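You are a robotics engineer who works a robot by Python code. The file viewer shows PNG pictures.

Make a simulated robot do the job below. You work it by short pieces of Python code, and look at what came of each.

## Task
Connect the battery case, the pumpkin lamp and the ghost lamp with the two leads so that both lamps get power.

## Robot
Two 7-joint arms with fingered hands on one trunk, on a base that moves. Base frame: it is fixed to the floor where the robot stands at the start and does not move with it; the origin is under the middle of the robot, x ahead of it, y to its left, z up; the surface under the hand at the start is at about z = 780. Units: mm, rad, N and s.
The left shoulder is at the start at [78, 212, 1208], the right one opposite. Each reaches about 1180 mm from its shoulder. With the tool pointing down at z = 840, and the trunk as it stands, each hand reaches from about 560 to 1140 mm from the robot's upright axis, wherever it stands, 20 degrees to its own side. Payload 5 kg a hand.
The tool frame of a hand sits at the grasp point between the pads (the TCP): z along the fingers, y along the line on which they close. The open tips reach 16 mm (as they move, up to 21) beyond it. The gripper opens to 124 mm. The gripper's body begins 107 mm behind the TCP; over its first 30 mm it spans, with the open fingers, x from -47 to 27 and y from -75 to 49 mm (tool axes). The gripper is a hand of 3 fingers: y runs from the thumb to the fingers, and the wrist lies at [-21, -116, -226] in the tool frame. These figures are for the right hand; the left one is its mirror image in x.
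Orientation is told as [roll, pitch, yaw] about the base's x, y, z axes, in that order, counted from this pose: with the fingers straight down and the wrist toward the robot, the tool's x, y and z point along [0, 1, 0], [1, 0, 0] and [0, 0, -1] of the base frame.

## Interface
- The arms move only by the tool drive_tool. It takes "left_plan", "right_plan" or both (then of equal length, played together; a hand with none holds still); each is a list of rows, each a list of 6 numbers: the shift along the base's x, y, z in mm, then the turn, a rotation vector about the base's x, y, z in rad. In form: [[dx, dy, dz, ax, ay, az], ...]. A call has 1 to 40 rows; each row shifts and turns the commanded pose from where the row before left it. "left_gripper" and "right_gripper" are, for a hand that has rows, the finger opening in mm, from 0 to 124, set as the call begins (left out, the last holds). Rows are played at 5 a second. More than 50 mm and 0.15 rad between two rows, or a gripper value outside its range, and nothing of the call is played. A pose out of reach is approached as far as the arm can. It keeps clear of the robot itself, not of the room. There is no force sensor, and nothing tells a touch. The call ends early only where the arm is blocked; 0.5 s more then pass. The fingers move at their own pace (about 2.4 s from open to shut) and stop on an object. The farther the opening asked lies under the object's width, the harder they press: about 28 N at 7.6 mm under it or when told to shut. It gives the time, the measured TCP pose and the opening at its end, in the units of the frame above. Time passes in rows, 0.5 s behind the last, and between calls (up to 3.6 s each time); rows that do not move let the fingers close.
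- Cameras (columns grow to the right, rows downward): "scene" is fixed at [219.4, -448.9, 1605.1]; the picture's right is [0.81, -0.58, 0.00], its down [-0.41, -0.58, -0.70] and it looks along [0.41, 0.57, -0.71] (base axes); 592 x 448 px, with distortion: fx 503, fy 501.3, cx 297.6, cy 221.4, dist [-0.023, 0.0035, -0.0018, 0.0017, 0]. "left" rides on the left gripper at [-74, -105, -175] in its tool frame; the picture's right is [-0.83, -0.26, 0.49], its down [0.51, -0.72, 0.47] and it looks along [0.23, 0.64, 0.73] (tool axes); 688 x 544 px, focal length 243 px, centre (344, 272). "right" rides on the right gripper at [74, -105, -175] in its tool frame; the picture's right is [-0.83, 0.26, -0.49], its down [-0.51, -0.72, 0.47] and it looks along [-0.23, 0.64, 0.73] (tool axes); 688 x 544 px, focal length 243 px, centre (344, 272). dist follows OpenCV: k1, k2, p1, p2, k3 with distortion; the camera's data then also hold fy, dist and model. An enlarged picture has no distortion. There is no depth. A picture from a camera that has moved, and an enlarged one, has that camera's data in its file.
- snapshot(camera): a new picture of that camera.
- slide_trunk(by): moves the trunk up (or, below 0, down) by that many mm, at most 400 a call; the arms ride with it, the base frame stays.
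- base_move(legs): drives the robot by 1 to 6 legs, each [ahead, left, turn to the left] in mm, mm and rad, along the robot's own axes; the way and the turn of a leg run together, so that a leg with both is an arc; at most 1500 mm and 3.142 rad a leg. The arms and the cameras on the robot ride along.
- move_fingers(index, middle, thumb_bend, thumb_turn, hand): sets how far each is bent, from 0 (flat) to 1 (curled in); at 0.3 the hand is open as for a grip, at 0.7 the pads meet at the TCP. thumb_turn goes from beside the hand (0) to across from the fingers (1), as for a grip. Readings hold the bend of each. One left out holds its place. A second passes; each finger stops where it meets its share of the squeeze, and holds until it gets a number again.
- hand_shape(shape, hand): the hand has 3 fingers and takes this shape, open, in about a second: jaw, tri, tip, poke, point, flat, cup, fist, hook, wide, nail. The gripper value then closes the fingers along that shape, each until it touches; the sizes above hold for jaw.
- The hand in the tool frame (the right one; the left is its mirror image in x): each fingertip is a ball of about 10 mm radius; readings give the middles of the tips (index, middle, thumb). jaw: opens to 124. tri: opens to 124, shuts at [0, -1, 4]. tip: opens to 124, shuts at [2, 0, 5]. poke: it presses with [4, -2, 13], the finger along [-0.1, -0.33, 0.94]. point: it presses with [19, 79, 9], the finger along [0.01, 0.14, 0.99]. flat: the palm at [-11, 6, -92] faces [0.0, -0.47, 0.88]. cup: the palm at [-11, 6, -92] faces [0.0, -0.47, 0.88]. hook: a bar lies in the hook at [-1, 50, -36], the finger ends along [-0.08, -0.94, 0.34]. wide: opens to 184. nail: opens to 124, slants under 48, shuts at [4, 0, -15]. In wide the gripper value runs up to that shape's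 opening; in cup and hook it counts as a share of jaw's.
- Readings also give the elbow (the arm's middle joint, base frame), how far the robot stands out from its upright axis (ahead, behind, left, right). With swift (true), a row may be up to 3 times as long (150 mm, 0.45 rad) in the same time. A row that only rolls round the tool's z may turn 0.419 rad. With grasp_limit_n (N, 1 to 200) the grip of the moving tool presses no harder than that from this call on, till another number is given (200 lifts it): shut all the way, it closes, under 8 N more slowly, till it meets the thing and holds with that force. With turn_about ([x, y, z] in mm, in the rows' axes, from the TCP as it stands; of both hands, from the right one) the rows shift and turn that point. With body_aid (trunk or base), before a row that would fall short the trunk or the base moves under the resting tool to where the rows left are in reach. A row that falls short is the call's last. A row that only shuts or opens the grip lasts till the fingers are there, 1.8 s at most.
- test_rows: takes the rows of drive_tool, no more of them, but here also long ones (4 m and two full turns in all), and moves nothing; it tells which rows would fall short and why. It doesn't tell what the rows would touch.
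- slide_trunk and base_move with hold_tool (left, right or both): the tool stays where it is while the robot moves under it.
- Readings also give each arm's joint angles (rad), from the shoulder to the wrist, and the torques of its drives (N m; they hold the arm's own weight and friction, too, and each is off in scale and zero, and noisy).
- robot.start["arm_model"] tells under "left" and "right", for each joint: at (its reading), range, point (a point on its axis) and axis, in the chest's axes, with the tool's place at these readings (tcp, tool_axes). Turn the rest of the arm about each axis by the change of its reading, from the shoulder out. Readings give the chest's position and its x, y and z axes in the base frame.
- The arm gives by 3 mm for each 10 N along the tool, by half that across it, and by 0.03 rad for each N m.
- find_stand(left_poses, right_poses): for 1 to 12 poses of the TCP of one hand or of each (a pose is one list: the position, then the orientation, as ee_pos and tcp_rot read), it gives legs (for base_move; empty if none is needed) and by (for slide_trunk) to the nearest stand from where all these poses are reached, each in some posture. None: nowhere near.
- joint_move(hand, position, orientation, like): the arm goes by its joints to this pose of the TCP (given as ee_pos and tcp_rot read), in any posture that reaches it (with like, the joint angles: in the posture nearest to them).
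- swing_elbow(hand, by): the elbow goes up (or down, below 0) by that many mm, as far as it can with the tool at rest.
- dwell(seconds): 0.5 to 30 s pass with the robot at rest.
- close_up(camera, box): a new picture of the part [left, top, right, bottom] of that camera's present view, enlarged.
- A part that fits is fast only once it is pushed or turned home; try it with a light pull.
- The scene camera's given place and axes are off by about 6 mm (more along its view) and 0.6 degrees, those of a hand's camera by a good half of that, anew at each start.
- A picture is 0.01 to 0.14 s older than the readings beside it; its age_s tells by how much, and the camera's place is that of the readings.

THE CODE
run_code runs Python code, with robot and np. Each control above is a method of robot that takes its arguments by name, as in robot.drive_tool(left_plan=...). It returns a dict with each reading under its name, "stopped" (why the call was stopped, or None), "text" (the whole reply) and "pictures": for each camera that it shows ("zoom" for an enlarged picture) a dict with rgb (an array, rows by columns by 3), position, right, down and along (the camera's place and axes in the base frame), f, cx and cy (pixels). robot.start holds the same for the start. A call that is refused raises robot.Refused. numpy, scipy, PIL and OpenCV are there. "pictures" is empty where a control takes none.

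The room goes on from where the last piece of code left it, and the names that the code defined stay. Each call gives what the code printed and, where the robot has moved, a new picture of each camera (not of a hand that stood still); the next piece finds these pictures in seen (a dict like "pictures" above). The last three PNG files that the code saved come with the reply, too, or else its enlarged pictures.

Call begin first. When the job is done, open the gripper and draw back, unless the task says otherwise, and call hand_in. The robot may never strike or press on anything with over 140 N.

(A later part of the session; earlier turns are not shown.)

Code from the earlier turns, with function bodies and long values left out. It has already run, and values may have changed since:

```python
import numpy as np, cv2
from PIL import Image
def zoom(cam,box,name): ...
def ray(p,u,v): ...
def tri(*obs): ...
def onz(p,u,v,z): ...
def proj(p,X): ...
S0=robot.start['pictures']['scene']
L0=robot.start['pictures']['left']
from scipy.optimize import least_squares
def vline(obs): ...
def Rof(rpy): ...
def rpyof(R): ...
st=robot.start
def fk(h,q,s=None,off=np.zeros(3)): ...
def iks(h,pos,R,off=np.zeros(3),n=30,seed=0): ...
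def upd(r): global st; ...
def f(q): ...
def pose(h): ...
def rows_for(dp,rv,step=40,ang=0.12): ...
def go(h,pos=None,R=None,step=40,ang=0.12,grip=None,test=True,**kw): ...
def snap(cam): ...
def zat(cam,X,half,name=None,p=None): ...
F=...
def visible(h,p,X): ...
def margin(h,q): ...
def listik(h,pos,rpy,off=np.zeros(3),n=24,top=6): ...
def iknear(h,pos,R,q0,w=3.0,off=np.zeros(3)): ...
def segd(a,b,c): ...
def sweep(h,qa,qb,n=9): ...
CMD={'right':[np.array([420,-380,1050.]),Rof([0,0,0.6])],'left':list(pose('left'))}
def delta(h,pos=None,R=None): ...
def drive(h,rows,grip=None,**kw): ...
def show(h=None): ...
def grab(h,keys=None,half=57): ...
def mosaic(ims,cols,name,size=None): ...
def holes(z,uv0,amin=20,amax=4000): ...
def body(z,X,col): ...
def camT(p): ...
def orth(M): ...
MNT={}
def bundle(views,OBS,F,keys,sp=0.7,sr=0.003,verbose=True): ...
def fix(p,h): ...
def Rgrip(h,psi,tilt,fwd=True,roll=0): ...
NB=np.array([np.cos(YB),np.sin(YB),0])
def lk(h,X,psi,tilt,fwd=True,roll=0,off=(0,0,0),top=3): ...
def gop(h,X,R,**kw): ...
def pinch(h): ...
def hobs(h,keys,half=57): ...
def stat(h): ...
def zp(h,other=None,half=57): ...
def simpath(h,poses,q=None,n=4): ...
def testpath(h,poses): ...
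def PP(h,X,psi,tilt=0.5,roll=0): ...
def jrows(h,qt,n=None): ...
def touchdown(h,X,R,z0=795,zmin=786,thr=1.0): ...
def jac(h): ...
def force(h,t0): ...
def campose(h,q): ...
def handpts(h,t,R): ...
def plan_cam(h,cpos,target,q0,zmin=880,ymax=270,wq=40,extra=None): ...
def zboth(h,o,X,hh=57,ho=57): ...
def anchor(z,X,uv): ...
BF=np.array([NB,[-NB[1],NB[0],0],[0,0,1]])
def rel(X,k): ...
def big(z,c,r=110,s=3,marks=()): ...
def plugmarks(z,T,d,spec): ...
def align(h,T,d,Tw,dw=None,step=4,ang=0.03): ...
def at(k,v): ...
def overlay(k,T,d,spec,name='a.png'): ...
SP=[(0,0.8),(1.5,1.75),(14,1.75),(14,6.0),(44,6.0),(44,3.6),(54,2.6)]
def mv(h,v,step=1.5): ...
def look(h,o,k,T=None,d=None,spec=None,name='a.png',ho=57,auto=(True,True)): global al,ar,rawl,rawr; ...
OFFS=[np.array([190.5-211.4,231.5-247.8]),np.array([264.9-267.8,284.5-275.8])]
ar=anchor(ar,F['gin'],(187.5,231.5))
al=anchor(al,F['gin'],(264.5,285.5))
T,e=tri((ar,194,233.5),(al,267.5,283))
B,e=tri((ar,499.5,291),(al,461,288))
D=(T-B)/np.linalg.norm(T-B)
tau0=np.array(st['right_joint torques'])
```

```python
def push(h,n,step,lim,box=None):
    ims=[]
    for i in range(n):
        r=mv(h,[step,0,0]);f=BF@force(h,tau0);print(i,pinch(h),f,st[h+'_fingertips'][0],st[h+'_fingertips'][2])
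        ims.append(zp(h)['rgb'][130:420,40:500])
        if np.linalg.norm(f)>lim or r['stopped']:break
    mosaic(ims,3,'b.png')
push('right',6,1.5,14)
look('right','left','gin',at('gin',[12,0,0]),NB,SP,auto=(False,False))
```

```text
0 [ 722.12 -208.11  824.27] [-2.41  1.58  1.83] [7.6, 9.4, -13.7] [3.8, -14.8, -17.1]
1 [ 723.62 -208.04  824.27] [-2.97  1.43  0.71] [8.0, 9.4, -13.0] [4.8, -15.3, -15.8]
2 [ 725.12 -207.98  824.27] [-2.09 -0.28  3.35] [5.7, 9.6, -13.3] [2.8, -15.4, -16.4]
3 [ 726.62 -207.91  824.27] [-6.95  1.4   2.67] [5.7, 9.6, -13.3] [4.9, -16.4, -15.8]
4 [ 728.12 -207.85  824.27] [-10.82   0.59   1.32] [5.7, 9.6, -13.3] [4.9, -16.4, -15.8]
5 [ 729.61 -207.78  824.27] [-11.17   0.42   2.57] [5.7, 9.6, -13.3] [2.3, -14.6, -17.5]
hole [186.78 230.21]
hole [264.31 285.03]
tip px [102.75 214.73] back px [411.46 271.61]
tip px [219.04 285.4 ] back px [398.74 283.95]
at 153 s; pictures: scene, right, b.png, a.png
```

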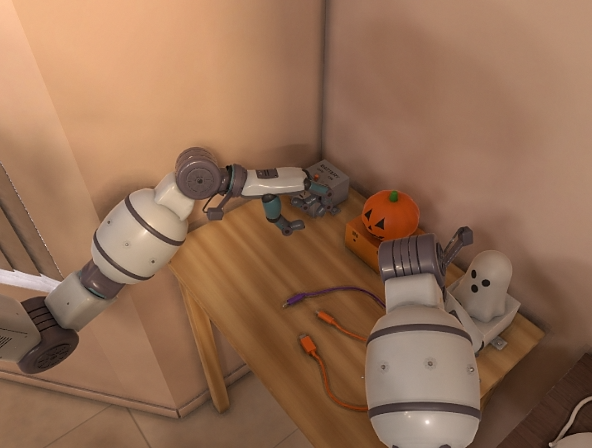

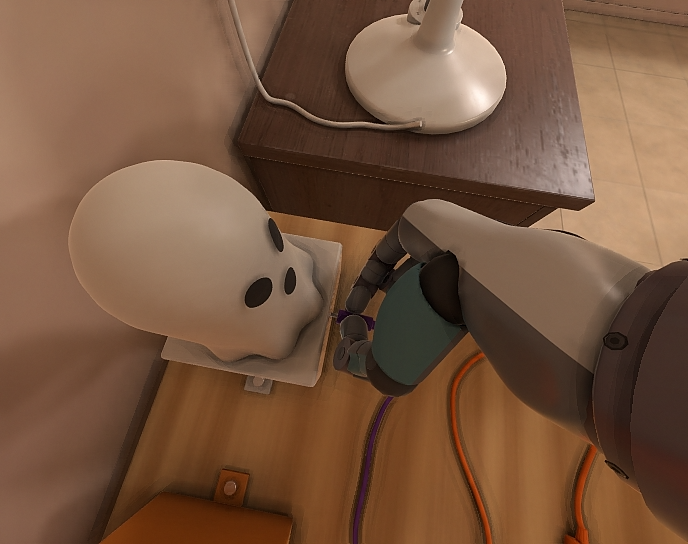

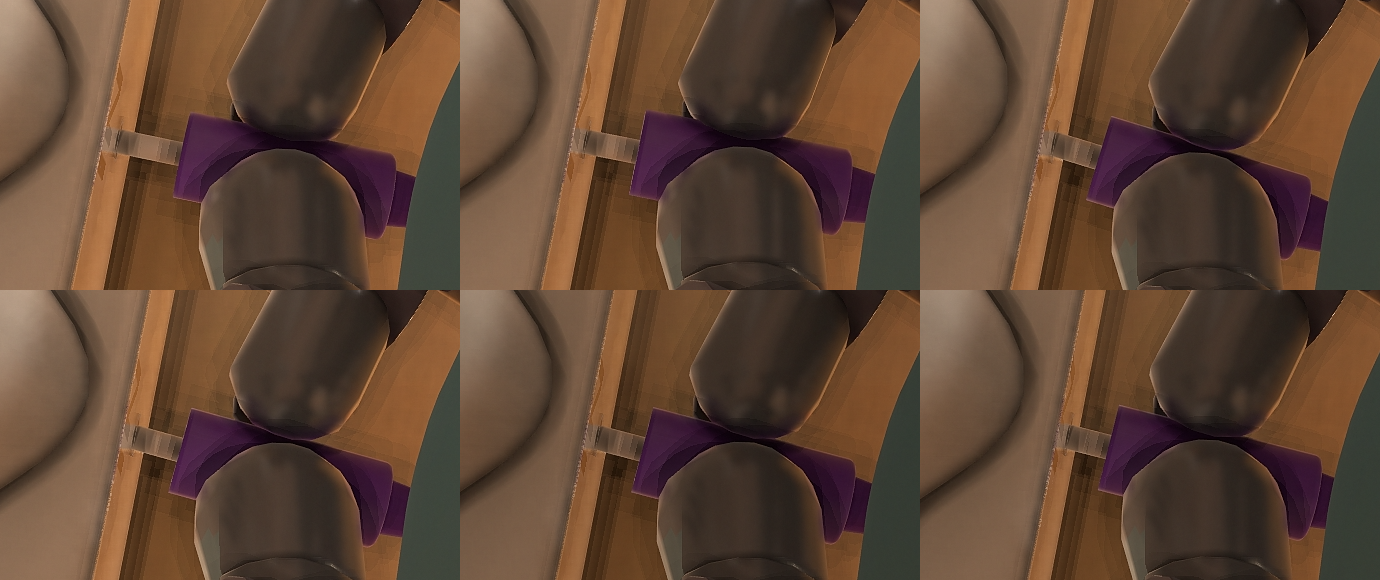

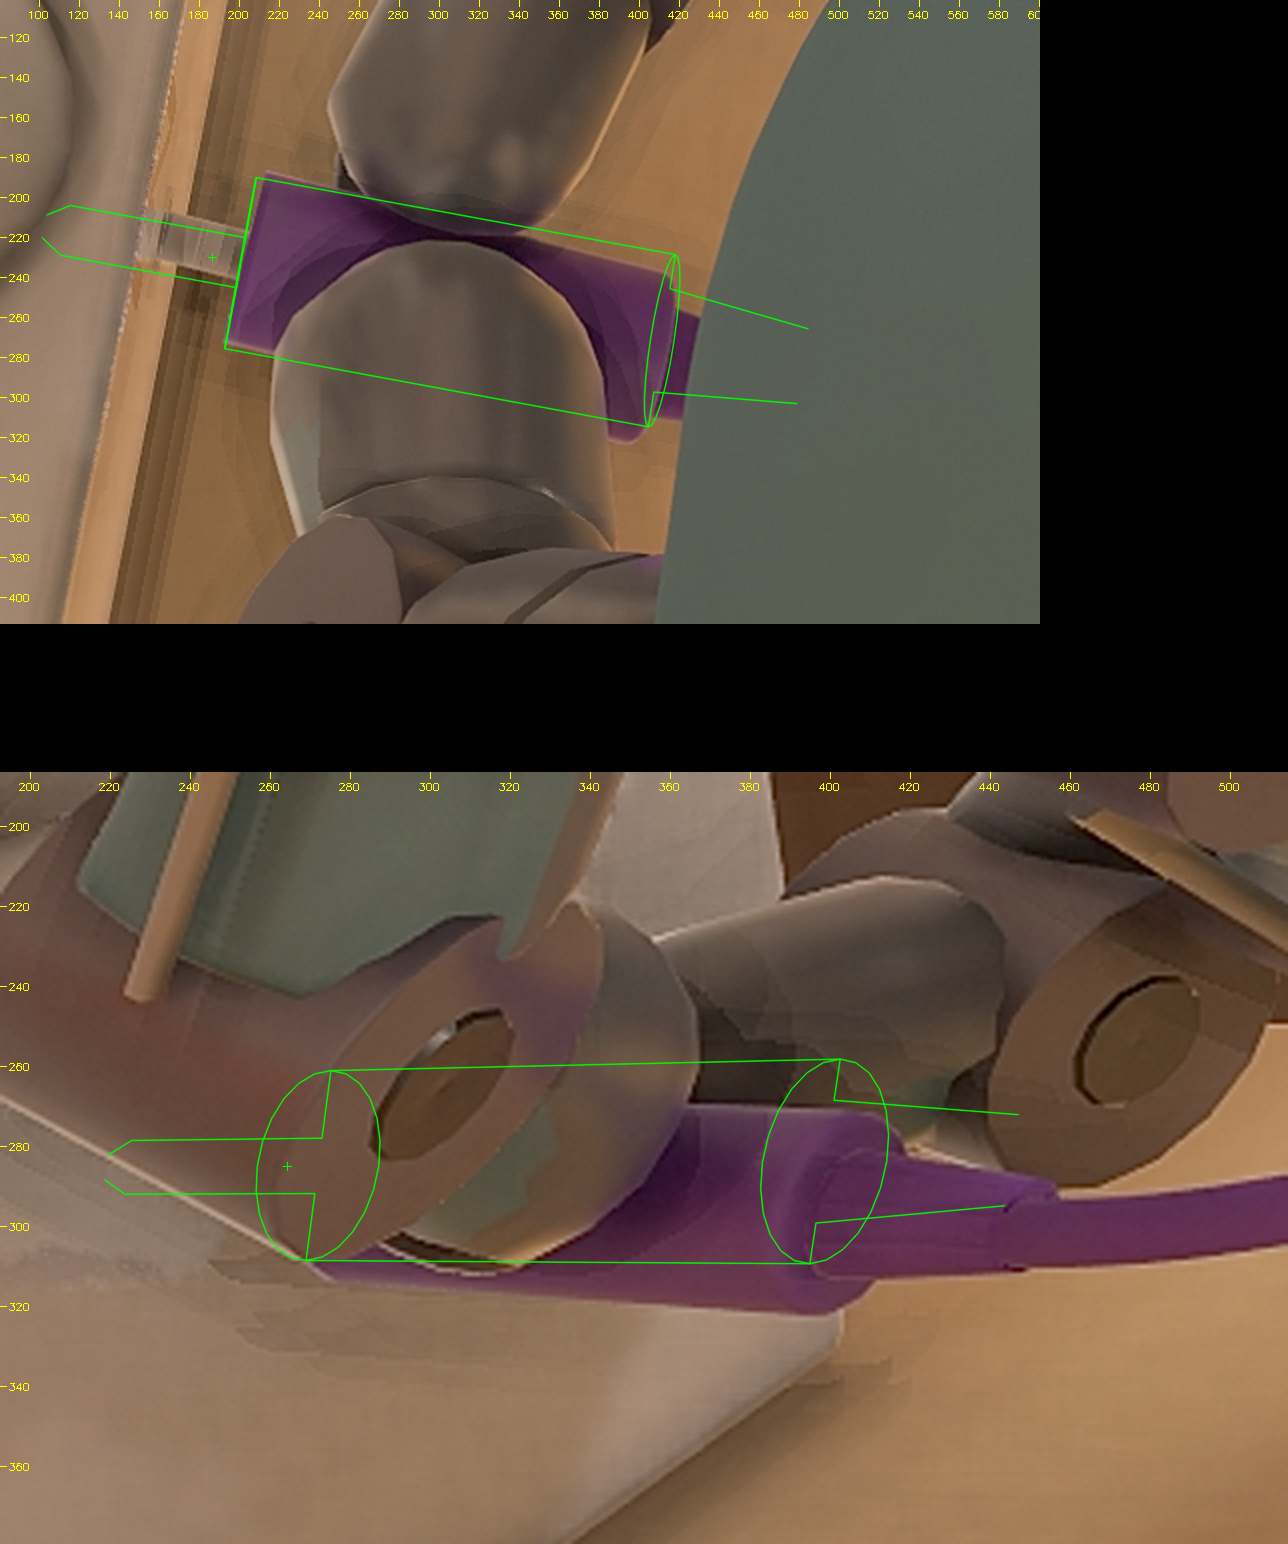

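```python
ar=anchor(ar,F['gin'],(161,221))
B,e=tri((ar,405,281),(al,401,297));print(rel(B,'gin'),e)
b=rel(B,'gin')
mv('right',[0,-b[1]*0.7,-b[2]*0.7],step=0.6);print(BF@force('right',tau0))
OFFS[0]=np.array([161,221])-proj(rawr,F['gin'])
look('right','left','gin',at('gin',[9,0,0]),NB,SP,auto=(False,False))
```

```text
[-34.68   2.41  -1.82] [0.91, 0.91]
[-7.04  3.48  0.89]
hole [158.76 221.92]
hole [264.31 285.03]
tip px [ 95.91 210.32] back px [402.91 266.99]
tip px [230.12 285.31] back px [412.5  283.84]
at 154 s; pictures: scene, a.png
```

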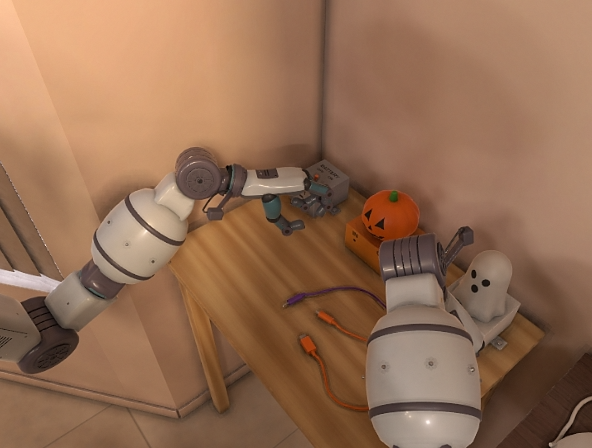

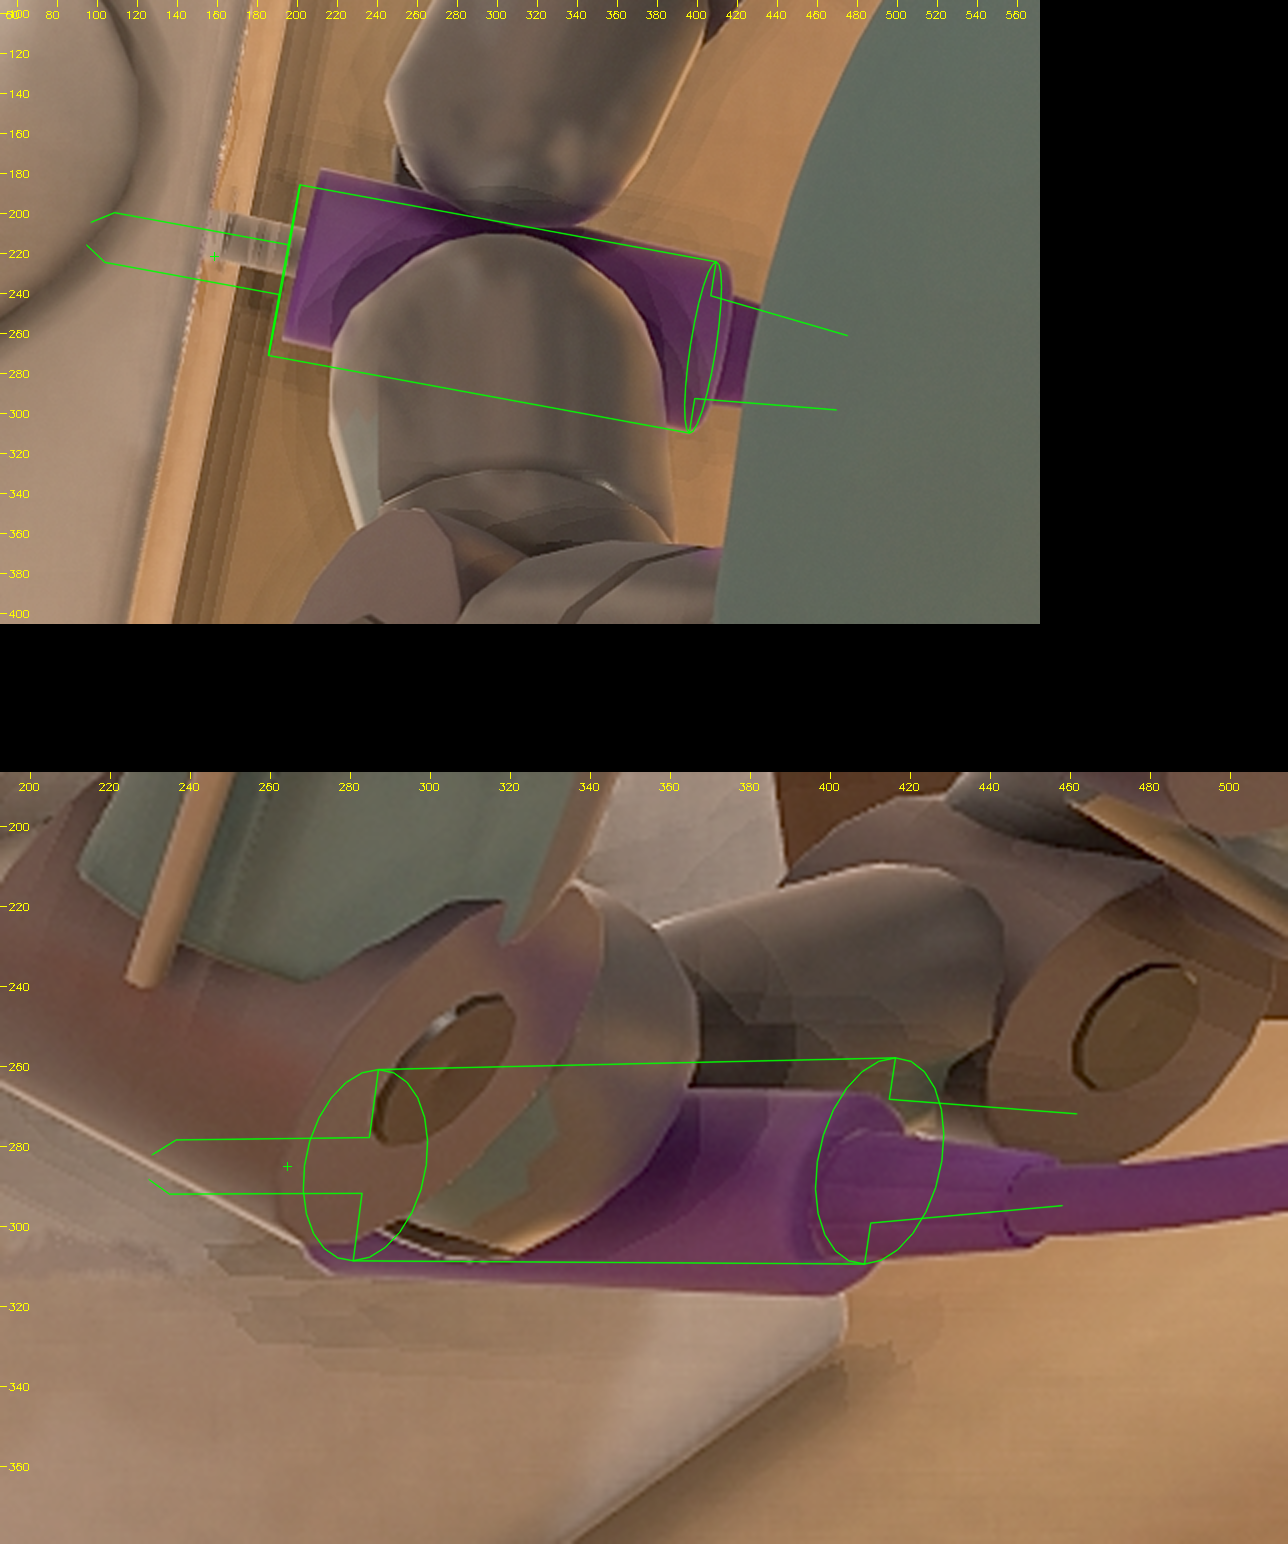

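```python
push('right',6,1.3,20)
look('right','left','gin',at('gin',[14,0,0]),NB,SP,auto=(False,False))
```

```text
0 [ 730.99 -209.41  825.54] [-9.4   3.08  1.07] [5.7, 9.6, -13.3] [2.3, -14.6, -17.5]
1 [ 732.29 -209.36  825.54] [-8.41  2.5   1.95] [5.7, 9.6, -13.3] [2.3, -14.6, -17.5]
2 [ 733.58 -209.3   825.54] [-8.16  1.43  0.66] [5.7, 9.6, -13.3] [2.3, -14.6, -17.5]
3 [ 734.88 -209.24  825.54] [-9.02  0.74  0.46] [5.7, 9.6, -13.3] [3.5, -13.8, -17.2]
4 [ 736.18 -209.19  825.54] [-9.63  0.28  2.09] [6.3, 8.7, -13.5] [3.9, -13.4, -16.9]
5 [ 737.48 -209.13  825.54] [-10.8    0.84   1.02] [8.1, 8.9, -14.8] [3.9, -13.4, -16.9]
hole [159.07 226.  ]
hole [264.31 285.03]
tip px [ 61.33 208.  ] back px [368.3  264.53]
tip px [211.74 285.46] back px [389.69 284.02]
at 158 s; pictures: scene, right, b.png, a.png
```

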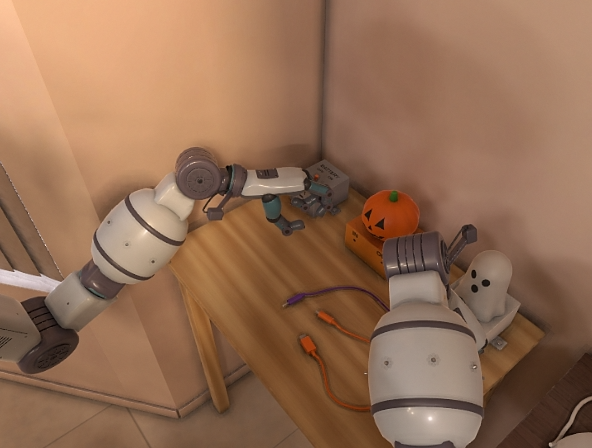

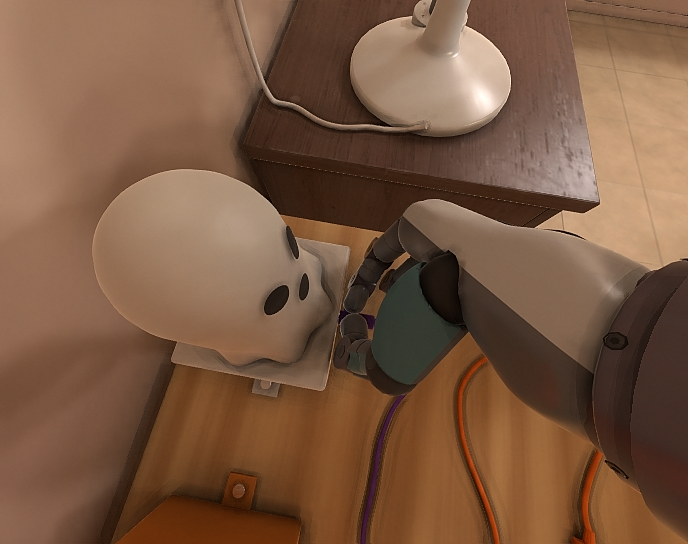

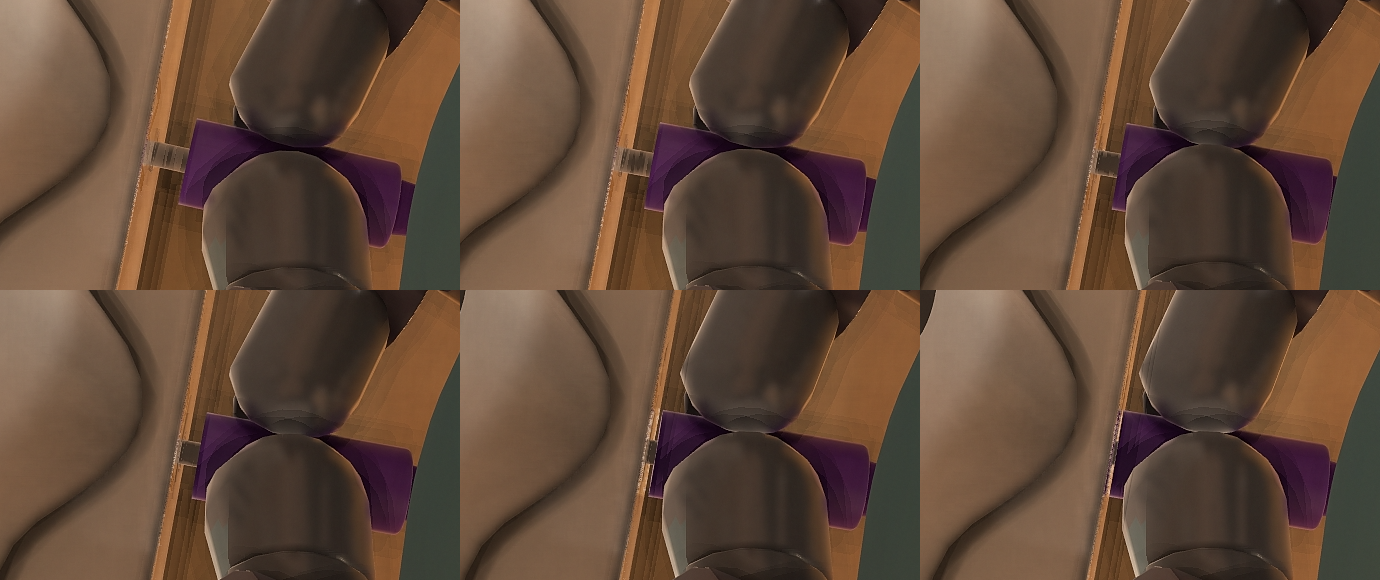

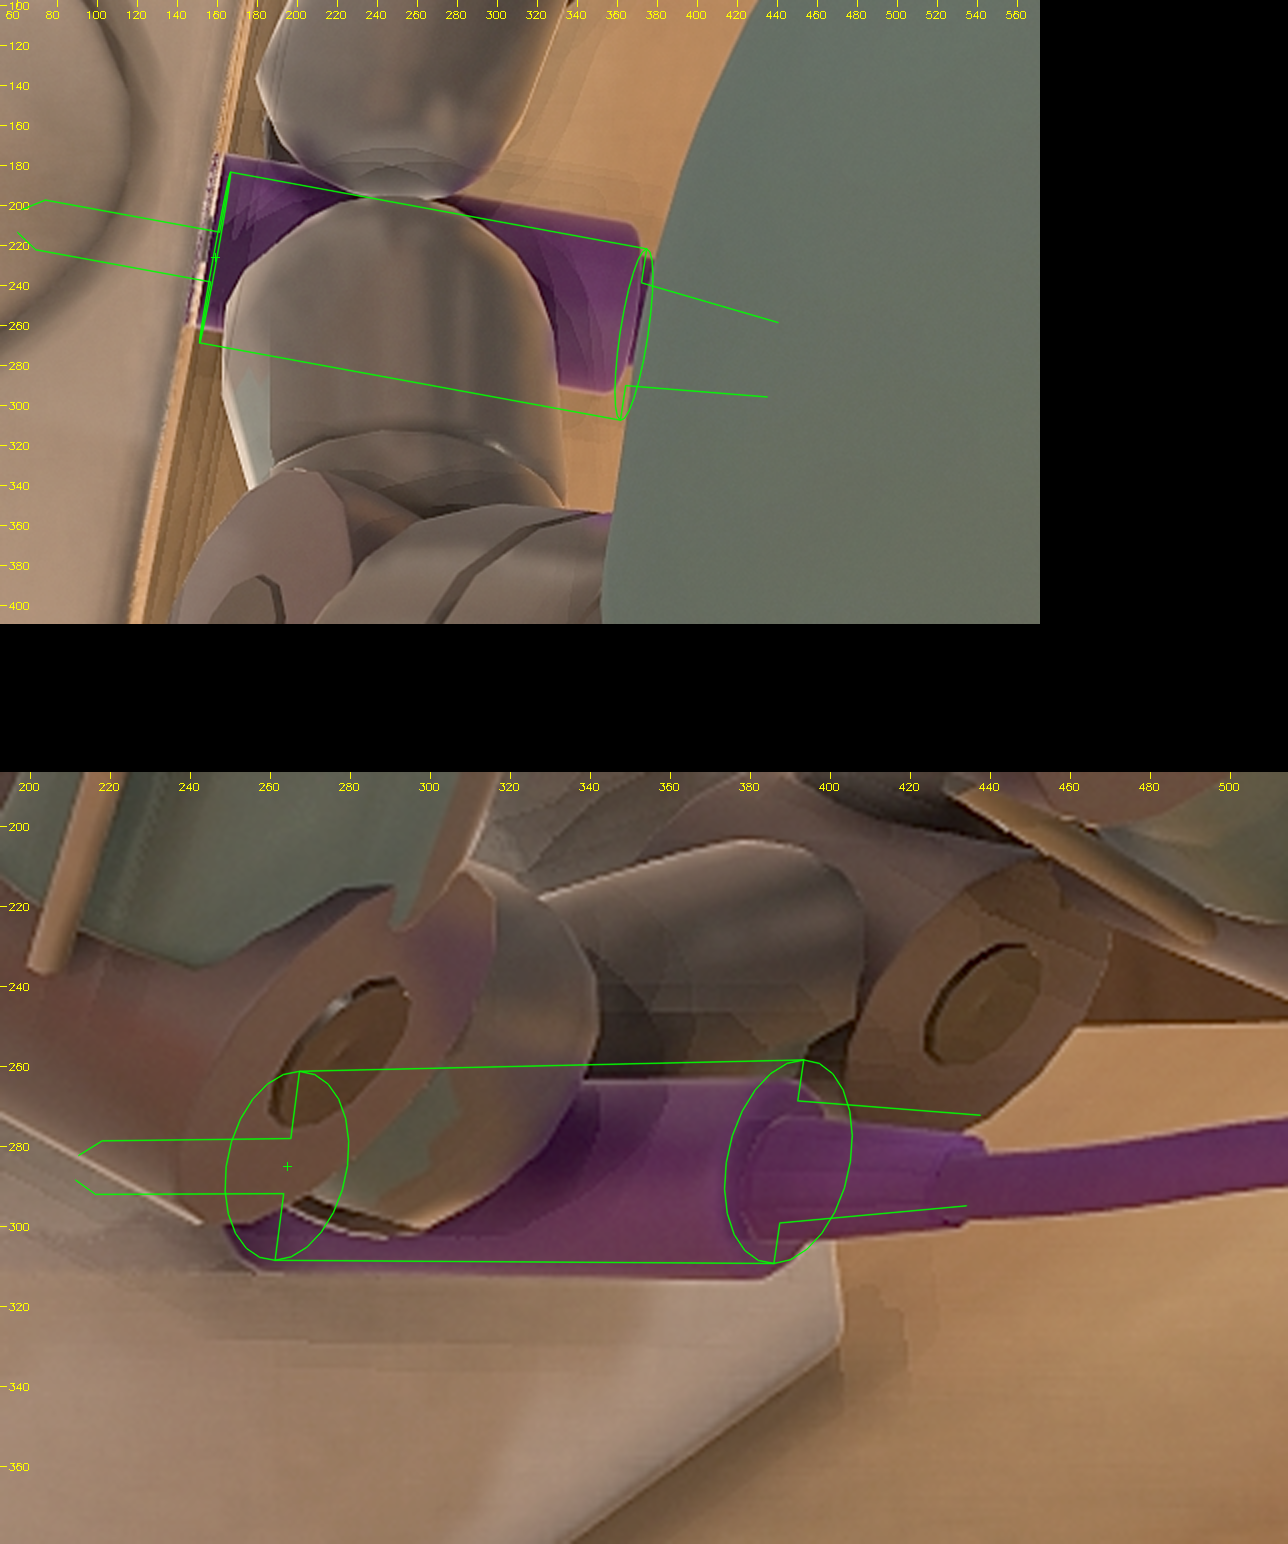

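```python
ims=[]
def stepv(h,dx):
    mv(h,[dx,0,0]);f=BF@force(h,tau0);print(pinch(h),f,st[h+'_finger_gap']);ims.append(zp(h)['rgb'][130:420,90:550]);return f
for i in range(2):
    f=stepv('right',0.9)
    if f[0]<-16:break
for i in range(7):
    f=stepv('right',-1.2)
    if f[0]>2.5:break
mosaic(ims,3,'a.png')
```

```text
[ 738.38 -209.09  825.54] [-14.71  -0.22   2.14] 1.5
[ 739.28 -209.05  825.54] [-15.79  -0.8    2.43] 1.7
[ 738.08 -209.1   825.54] [-11.78  -0.59   1.97] 1.7
[ 736.88 -209.16  825.54] [-7.8   0.28  2.5 ] 1.7
[ 735.68 -209.21  825.54] [-4.97  1.91  2.48] 1.5
[ 734.48 -209.26  825.54] [-2.92  1.25  2.24] 1.5
[ 733.28 -209.31  825.54] [-0.96  0.41  1.97] 1.4
[ 732.09 -209.37  825.54] [1.7  2.09 0.83] 0.9
[ 730.89 -209.42  825.54] [2.45 2.   1.67] 0.8
at 162 s; pictures: scene, a.png
```

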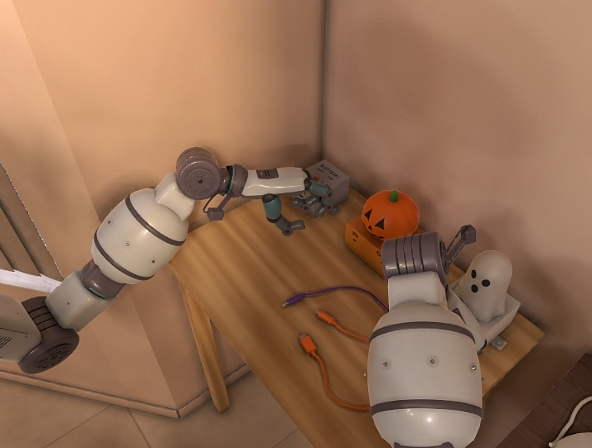

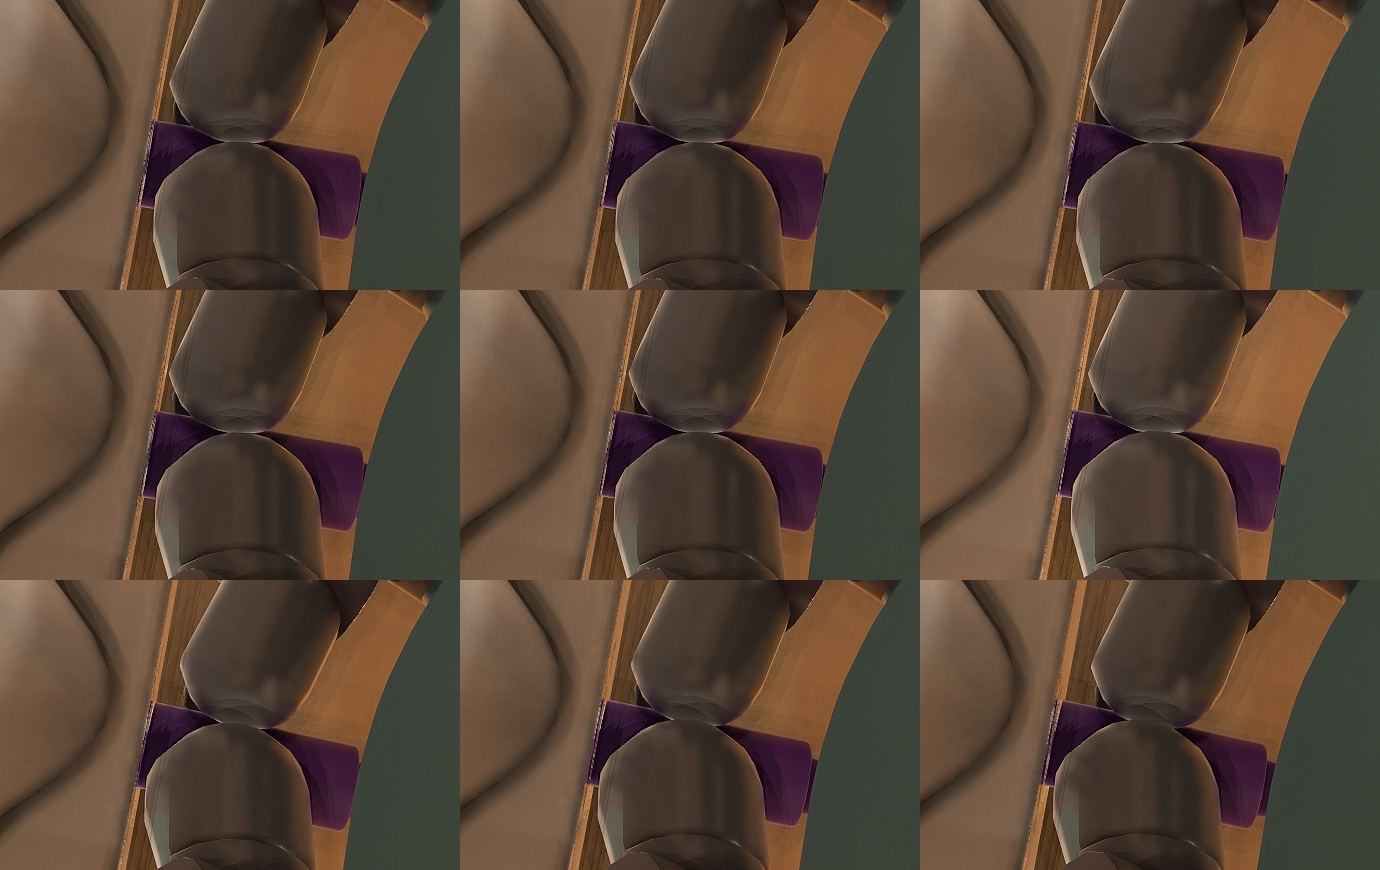

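```python
mv('right',[1.5,0,0])
drive('right',[[0]*6]*6,26);stat('right');a=zp('right')['rgb']
t,R=CMD['right'];go('right',t-25*R[:,2],step=5);b=zp('right')['rgb']
go('right',CMD['right'][0]+[-50,0,50],step=15)
p_,R_=PP('right',[600,-120,920],60,0.3);go('right',p_,R_)
c=zat('left',F['gin']-20*NB,45,p=fix(snap('left'),'left'))['rgb']
mosaic([a,b,c],2,'a.png');Image.fromarray(snap('left')['rgb']).save('b.png')
```

```text
pinch [ 732.39 -209.35  825.54] fk-cmd [-1.9   1.96  0.6 ] rd-cmd [-1.07  1.43  0.49] tau [38.72  2.76 11.42  8.43 -1.2  -0.35  0.16] tips [3.8, 23.2, -15.7] [2.4, -24.1, -16.1] gap 28.1
at 172 s; pictures: scene, right, a.png, b.png
```

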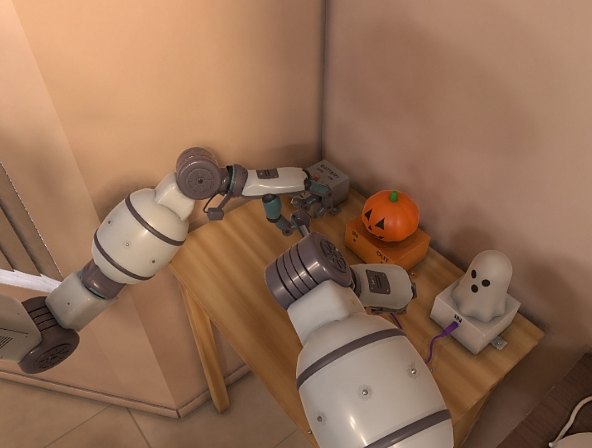

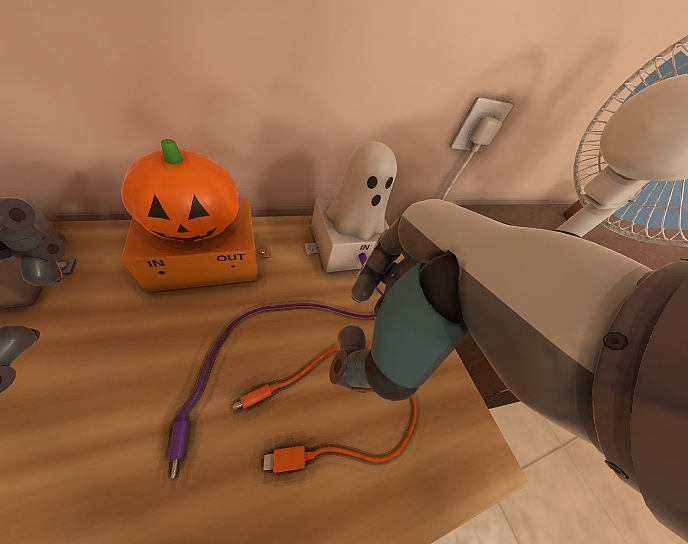

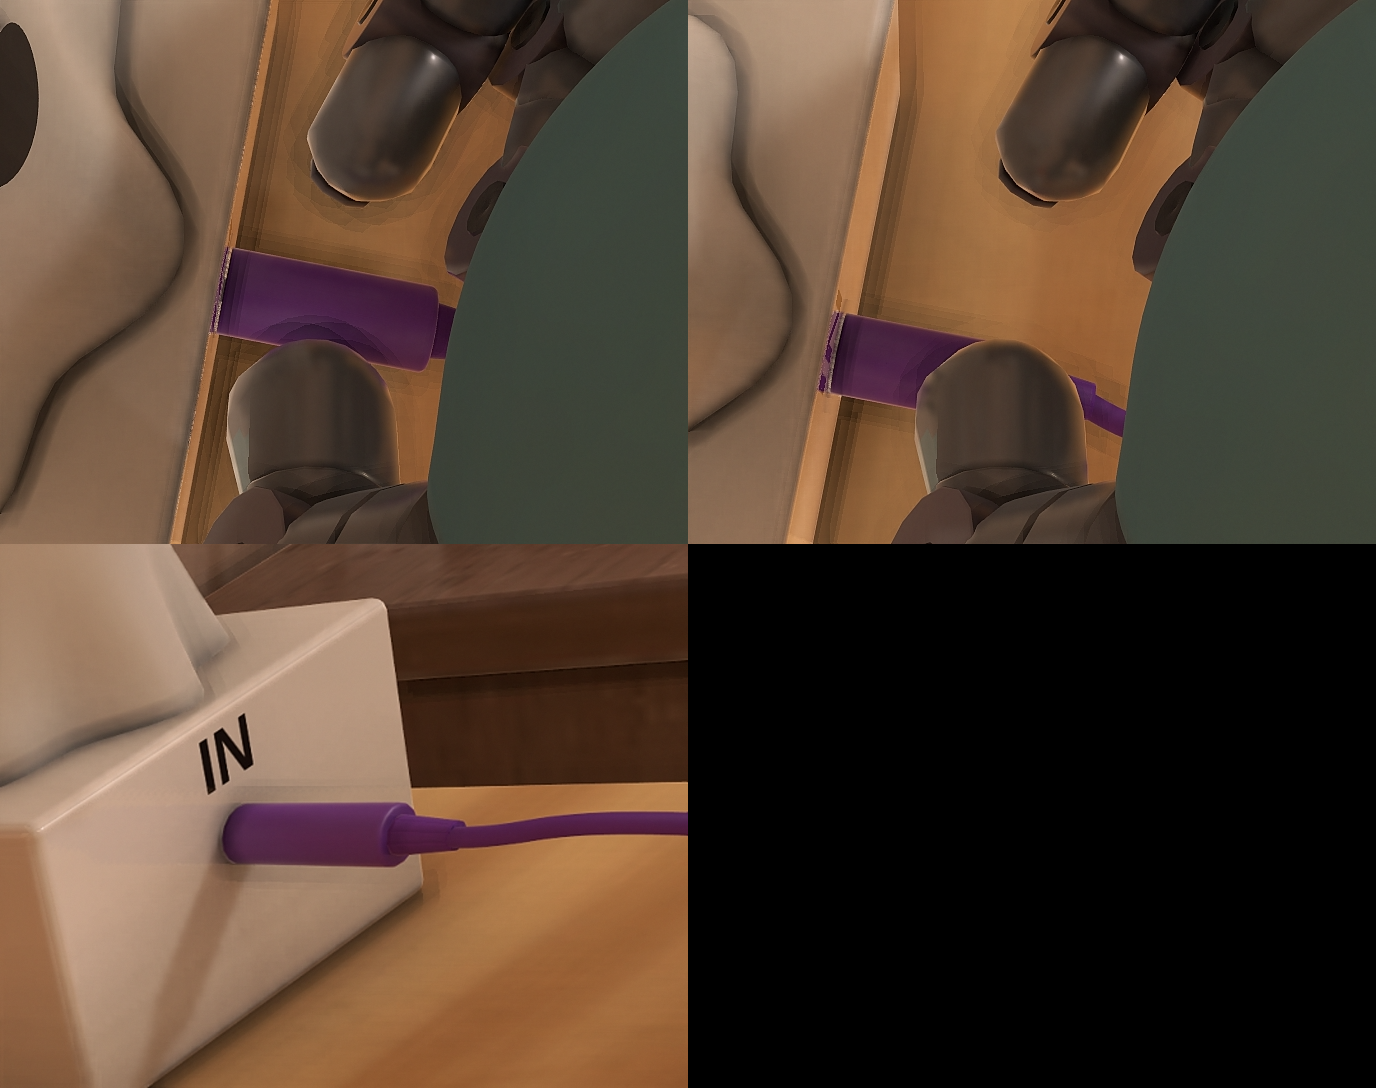

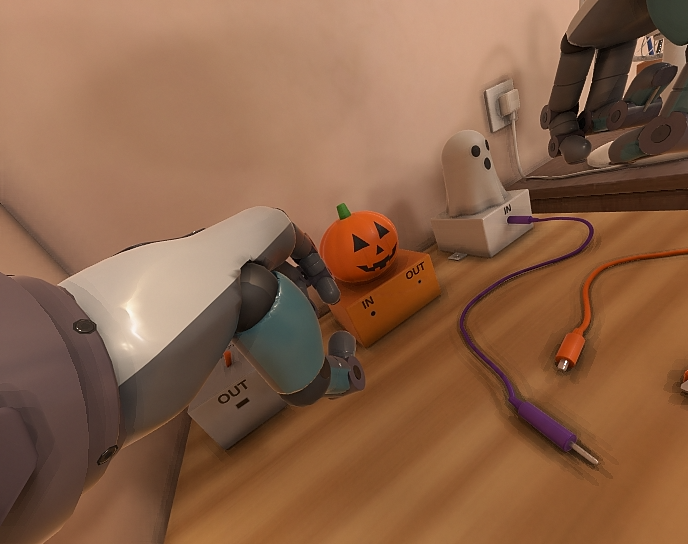

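```python
Rn=fix(snap('right'),'right');Ln=fix(snap('left'),'left')
X0=onz(Rn,179,437,786.5);print(X0)
z1=fix(zat('right',X0,57,'a.png',p=Rn),'right');z2=fix(zat('left',X0,70,'b.png',p=Ln),'left')
obs=[(Rn,121,190),(Rn,130,215),(Rn,238,198),(Rn,228,170),(Rn,185,242),(Rn,150,153),(Ln,319,250),(Ln,398,240),(Ln,360,283),(Ln,360,209),(Ln,330,222),(S0,361,215),(S0,420,212),(S0,392,242),(S0,385,190),(L0,511,265),(L0,656,280),(L0,590,326),(L0,575,224)]
def f(q):
    out=[]
    for o in obs:
        c,d=ray(*o);S=np.array([1,1,q[3]/q[4]]);c=(c-q[:3])*S;d=d*S;d/=np.linalg.norm(d);out.append(np.linalg.norm(np.cross(c,d))-q[3])
    return out
rr=least_squares(f,[785,28,890,55,45]);print(rr.x,rr.fun, BF@(rr.x[:3]-F['pout']))
```

```text
[559.58  39.07 786.5 ]
[793.63  30.85 887.18  57.58  49.4 ] [ 0.43  0.76 -1.95  0.89  0.16 -1.75 -2.94  1.24  1.51  0.54 -0.28 -0.3
  4.33 -3.2   2.27 -0.72 -0.04  0.94 -1.9 ] [58.94 40.22 68.18]
at 172 s; pictures: a.png, b.png
```

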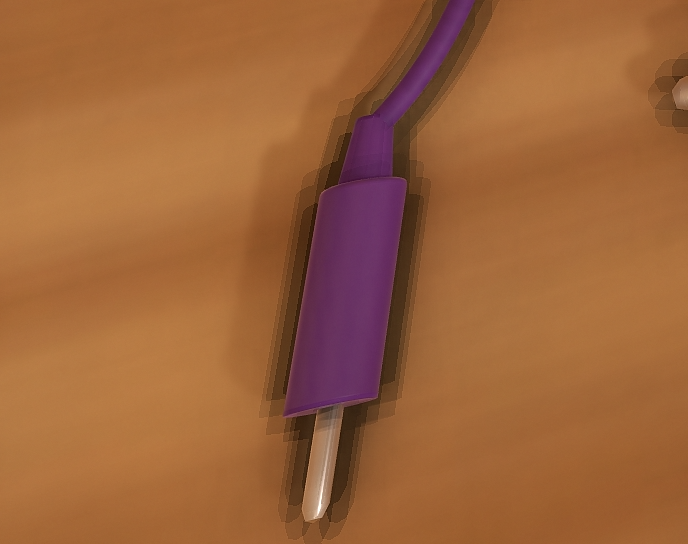

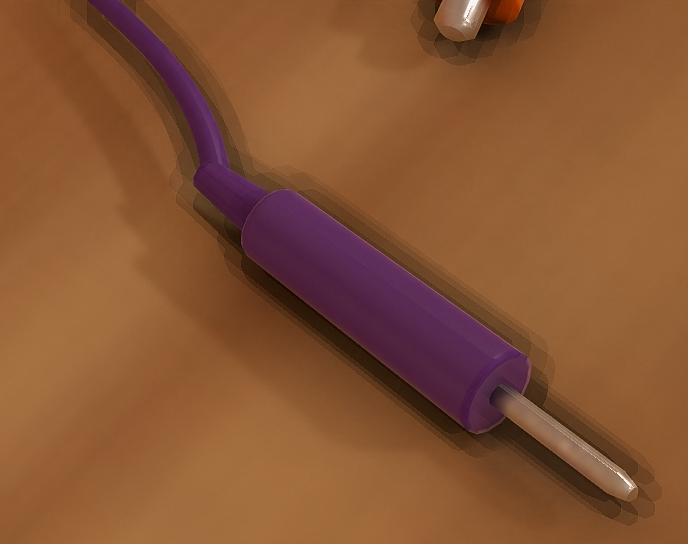

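```python
for a,b in [((314,517),(632,492)),((331,406),(500,395)),((364,187),(270,222))]:
    print(tri((z1,*a),(z2,*b)),onz(z1,*a,786.5),onz(z2,*b,786.5))
tip=onz(z1,314,517,786.5);bk=onz(z1,364,187,786.5);d=(tip-bk)/np.linalg.norm(tip-bk);psi=np.degrees(np.arctan2(d[1],d[0]));C2=tip-30*d;print(psi,C2)
qL=plan_cam('left',np.array([500,215,1010]),F['pout'],st['left_joint angles'],zmin=910,ymax=275)
sweep('left',st['left_joint angles'],qL,3)
path=[PP('right',[570,-20,880],120,0.55),PP('right',[C2[0],C2[1],840],psi,0.55),PP('right',[C2[0],C2[1],790],psi,0.55),PP('right',[570,40,840],psi,0.55),PP('right',[610,30,850],100,0.55),PP('right',[650,5,840],50,0.55,0.15),PP('right',[690,-14,822],2.5,0.55,0.3),PP('right',[725,-12,822],-3,0.5,0.3)]
simpath('right',path);testpath('right',path)
```

```text
(array([528.69,  40.42, 785.33]), [0.63, 0.63]) [529.26  40.28 786.5 ] [527.76  40.85 786.5 ]
(array([541.96,  39.86, 784.92]), [0.78, 0.78]) [542.58  39.68 786.5 ] [540.67  40.47 786.5 ]
(array([571.28,  38.51, 785.01]), [0.83, 0.83]) [571.82  38.44 786.5 ] [569.73  39.07 786.5 ]
177.52198007548728 [559.23  38.98 786.5 ]
q [ 0.83  0.27  0.15  2.06  0.35 -1.24 -0.43] cam [ 484.  195. 1010.] px 568.0 146.0 tcp [678. 264. 937.] [ 0.4  -0.45 -0.39] elbow [144. 264. 781.] wrist [ 469.  276. 1082.]
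0.00 tcp [664. 117. 876.] wrist [ 489.  245. 1008.] elbow [115. 269. 772.] fan 603 [-0.21 -0.51 -0.31]
0.50 tcp [678. 188. 903.] wrist [ 480.  260. 1046.] elbow [129. 267. 776.] fan 664 [ 0.12 -0.5  -0.38]
1.00 tcp [678. 264. 937.] wrist [ 469.  276. 1082.] elbow [144. 264. 781.] fan 731 [ 0.4  -0.45 -0.39]
[568. -16. 865.] [ 1.55  0.7  -1.24  1.89  1.19 -0.84  0.77] e 0.0 m 0.62 elbow [ 311. -573. 1019.] wrist [ 535. -192. 1046.]
[555.  39. 825.] [ 1.59  0.31 -1.2   1.31  1.85 -1.37 -0.5 ] e 0.0 m 0.63 elbow [ 385. -408.  996.] wrist [ 686.  -82. 1006.]
[555.  39. 775.] [ 1.54  0.3  -1.22  1.25  1.82 -1.35 -0.57] e 0.0 m 0.66 elbow [ 377. -399.  977.] wrist [686. -82. 956.]
[566.  40. 825.] [ 1.6   0.3  -1.19  1.27  1.85 -1.38 -0.52] e 0.0 m 0.62 elbow [ 389. -400.  999.] wrist [ 696.  -81. 1006.]
[609.  34. 835.] [ 1.32  0.49 -1.02  1.87  0.68 -1.07  1.14] e 0.0 m 0.65 elbow [ 296. -490.  916.] wrist [ 519. -120. 1016.]
[651.  10. 825.] [ 1.22  0.28 -0.93  1.84  0.17 -1.62  1.88] e 0.0 m 0.39 elbow [ 289. -396.  864.] wrist [ 497.  -38. 1022.]
[694.  -9. 808.] [ 1.2   0.02 -0.8   1.57 -0.11 -1.96  2.44] e 0.0 m 0.05 elbow [ 292. -275.  853.] wrist [ 556.   42. 1015.]
[729.  -8. 808.] [ 1.27 -0.04 -0.76  1.41 -0.1  -1.96  2.46] e 0.0 m 0.05 elbow [ 314. -248.  877.] wrist [ 605.   54. 1021.]
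every row is in reach
at 172 s; pictures: scene
```

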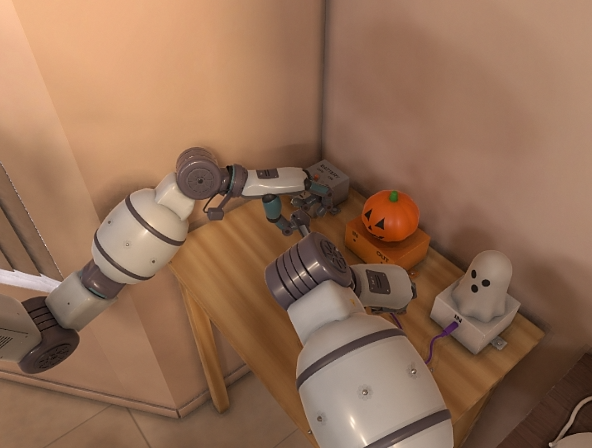

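```python
def mkcam(h,t,rpy):
    R=Rof(rpy);Rc=R@MNT[h][1];return dict(position=np.array(t)+R@MNT[h][0],right=Rc[:,0],down=Rc[:,1],along=Rc[:,2],f=242.7,cx=344,cy=272)
Ra=mkcam('right',[544.92,213.8,790.92],[0.5,0,1.571])
print('corner',vline([(Ra,120,2),(Ra,232,255),(S0,8,2),(S0,60,135),(S0,150,350),(S0,178,405)]))
print('table corner',onz(Ra,262,222,780.5),onz(Ra,370,238,780.5),onz(Ra,45,543,780.5))
Rb=mkcam('right',[580,-130,960],[0,0,0.6]);print(onz(Rb,5,122,780.5),onz(Rb,240,128,780.5))
```

```text
corner (array([306.81, 343.79]), array([ 1.39, -0.97, -5.46, -6.82, -1.62, 13.64]))
table corner [394.24 329.86 780.5 ] [536.89 340.19 780.5 ] [414.75  41.6  780.5 ]
[414.14 326.08 780.5 ] [740.4  348.07 780.5 ]
at 172 s; pictures: none, as the robot has not moved
```

```python
print(st['stands out'],st['robot x, y, heading'],st['left_joint torques'])
qL=plan_cam('left',np.array([470,170,1000]),F['pout'],st['left_joint angles'],zmin=905,ymax=215)
sweep('left',st['left_joint angles'],qL,3)
rows=jrows('left',qL,10);print(robot.test_rows(left_plan=rows)['text'])
```

```text
[822.0, 270.0, 443.0, 561.0] [-110.6, -77.4, -0.001] [37.15, 11.23, 2.77, 9.15, 0.45, 2.81, -0.11]
q [ 0.82  0.16  0.1   2.16  0.22 -1.14 -0.75] cam [ 470.  158. 1000.] px 553.0 140.0 tcp [679. 221. 985.] [ 0.8  -0.45 -0.67] elbow [144. 208. 767.] wrist [ 447.  215. 1090.]
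0.00 tcp [664. 117. 876.] wrist [ 489.  245. 1008.] elbow [115. 269. 772.] fan 603 [-0.21 -0.51 -0.31]
0.50 tcp [681. 163. 923.] wrist [ 471.  228. 1051.] elbow [129. 239. 768.] fan 635 [ 0.33 -0.55 -0.54]
1.00 tcp [679. 221. 985.] wrist [ 447.  215. 1090.] elbow [144. 208. 767.] fan 680 [ 0.8  -0.45 -0.67]
every row is in reach
left fingertips at the last pose, as now bent (base frame): [[685.0, 199.0, 1002.0], [640.0, 212.0, 1027.0], [648.0, 228.0, 982.0]]
at 172 s; pictures: scene
```

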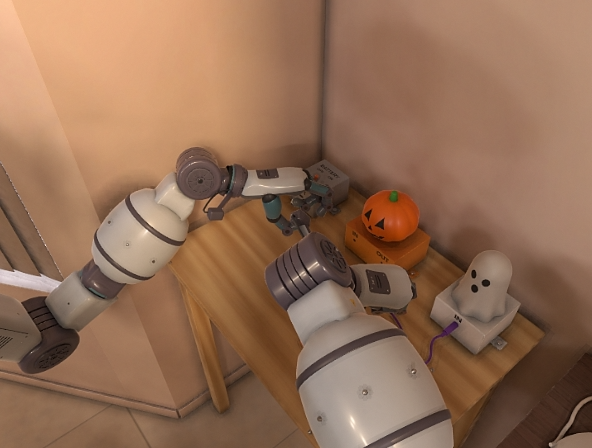

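```python
r=upd(robot.swing_elbow(hand='left',by=-15));show('left');print(st['stands out'],st['left_joint torques'])
rows=jrows('left',qL,10);r=drive('left',rows);show('left');print(st['stands out'],st['left_joint torques'])
```

```text
left cmd [663.37 117.95 875.02] [-0.206, -0.513, -0.314] read [663.3 119.1 875.2] [-0.208, -0.512, -0.316] gap 30.4 elbow [122. 204. 759.] q [ 0.78  0.14  0.15  1.97  0.71 -1.21 -0.3 ]
[822.0, 270.0, 418.0, 561.0] [38.62, 7.02, -0.21, 10.2, 0.47, 2.51, 0.1]
left cmd [677.5  220.14 983.97] [0.802, -0.448, -0.666] read [679.  220.9 985.3] [0.805, -0.447, -0.664] gap 30.4 elbow [132. 307. 792.] q [ 0.81  0.37 -0.04  2.16  0.21 -1.09 -0.5 ]
[817.0, 270.0, 464.0, 561.0] [37.53, 10.99, 4.53, 8.85, -0.39, 2.98, -0.06]
at 175 s; pictures: scene, left
```

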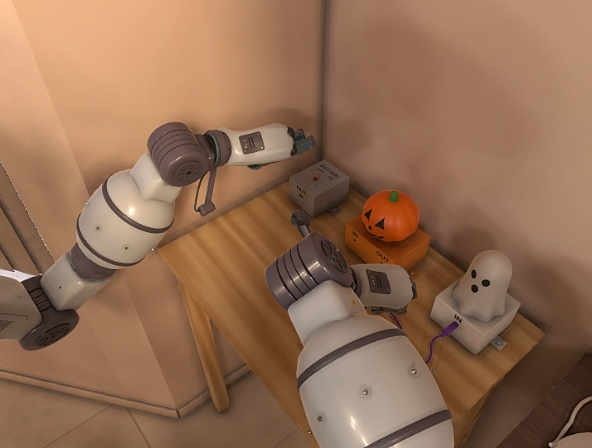

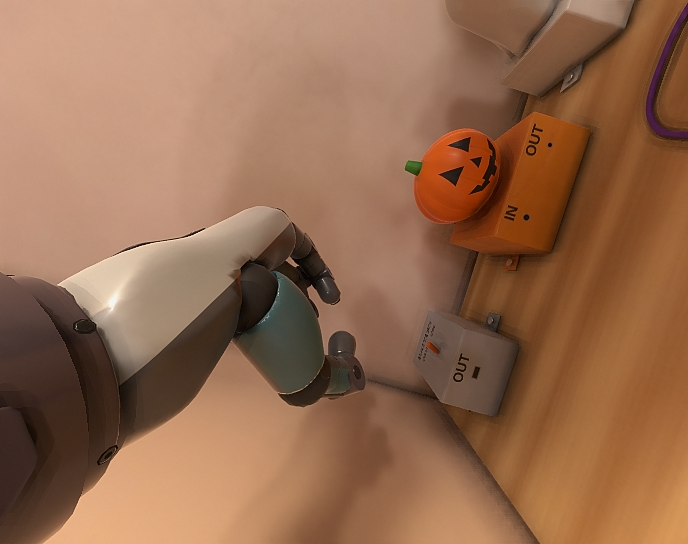

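```python
r=upd(robot.swing_elbow(hand='left',by=-25));show('left');print(st['stands out'])
for p_,R_ in path[:2]+[PP('right',[C2[0],C2[1],808],psi,0.55)]:
    r=go('right',p_,R_,grip=24)
    if r['stopped']:break
show('right');zr=zp('right');Image.fromarray(zr['rgb']).save('a.png');print(proj(zr,C2),proj(zr,tip))
```

```text
left cmd [677.5  220.14 983.97] [0.802, -0.448, -0.666] read [679.4 220.9 985. ] [0.801, -0.448, -0.666] gap 30.4 elbow [142. 210. 765.] q [ 0.82  0.15  0.1   2.16  0.22 -1.14 -0.76]
[817.0, 270.0, 369.0, 561.0]
right cmd [554.8   39.18 793.12] [0.55, 0.0, 1.528] read [551.4  37.5 795.8] [0.555, -0.003, 1.525] gap 23.4 elbow [ 387. -412. 1004.] q [ 1.61  0.32 -1.3   1.28  1.91 -1.3  -0.56]
[346.01 350.96] [156.69 307.47]
at 181 s; pictures: scene, right, a.png
```

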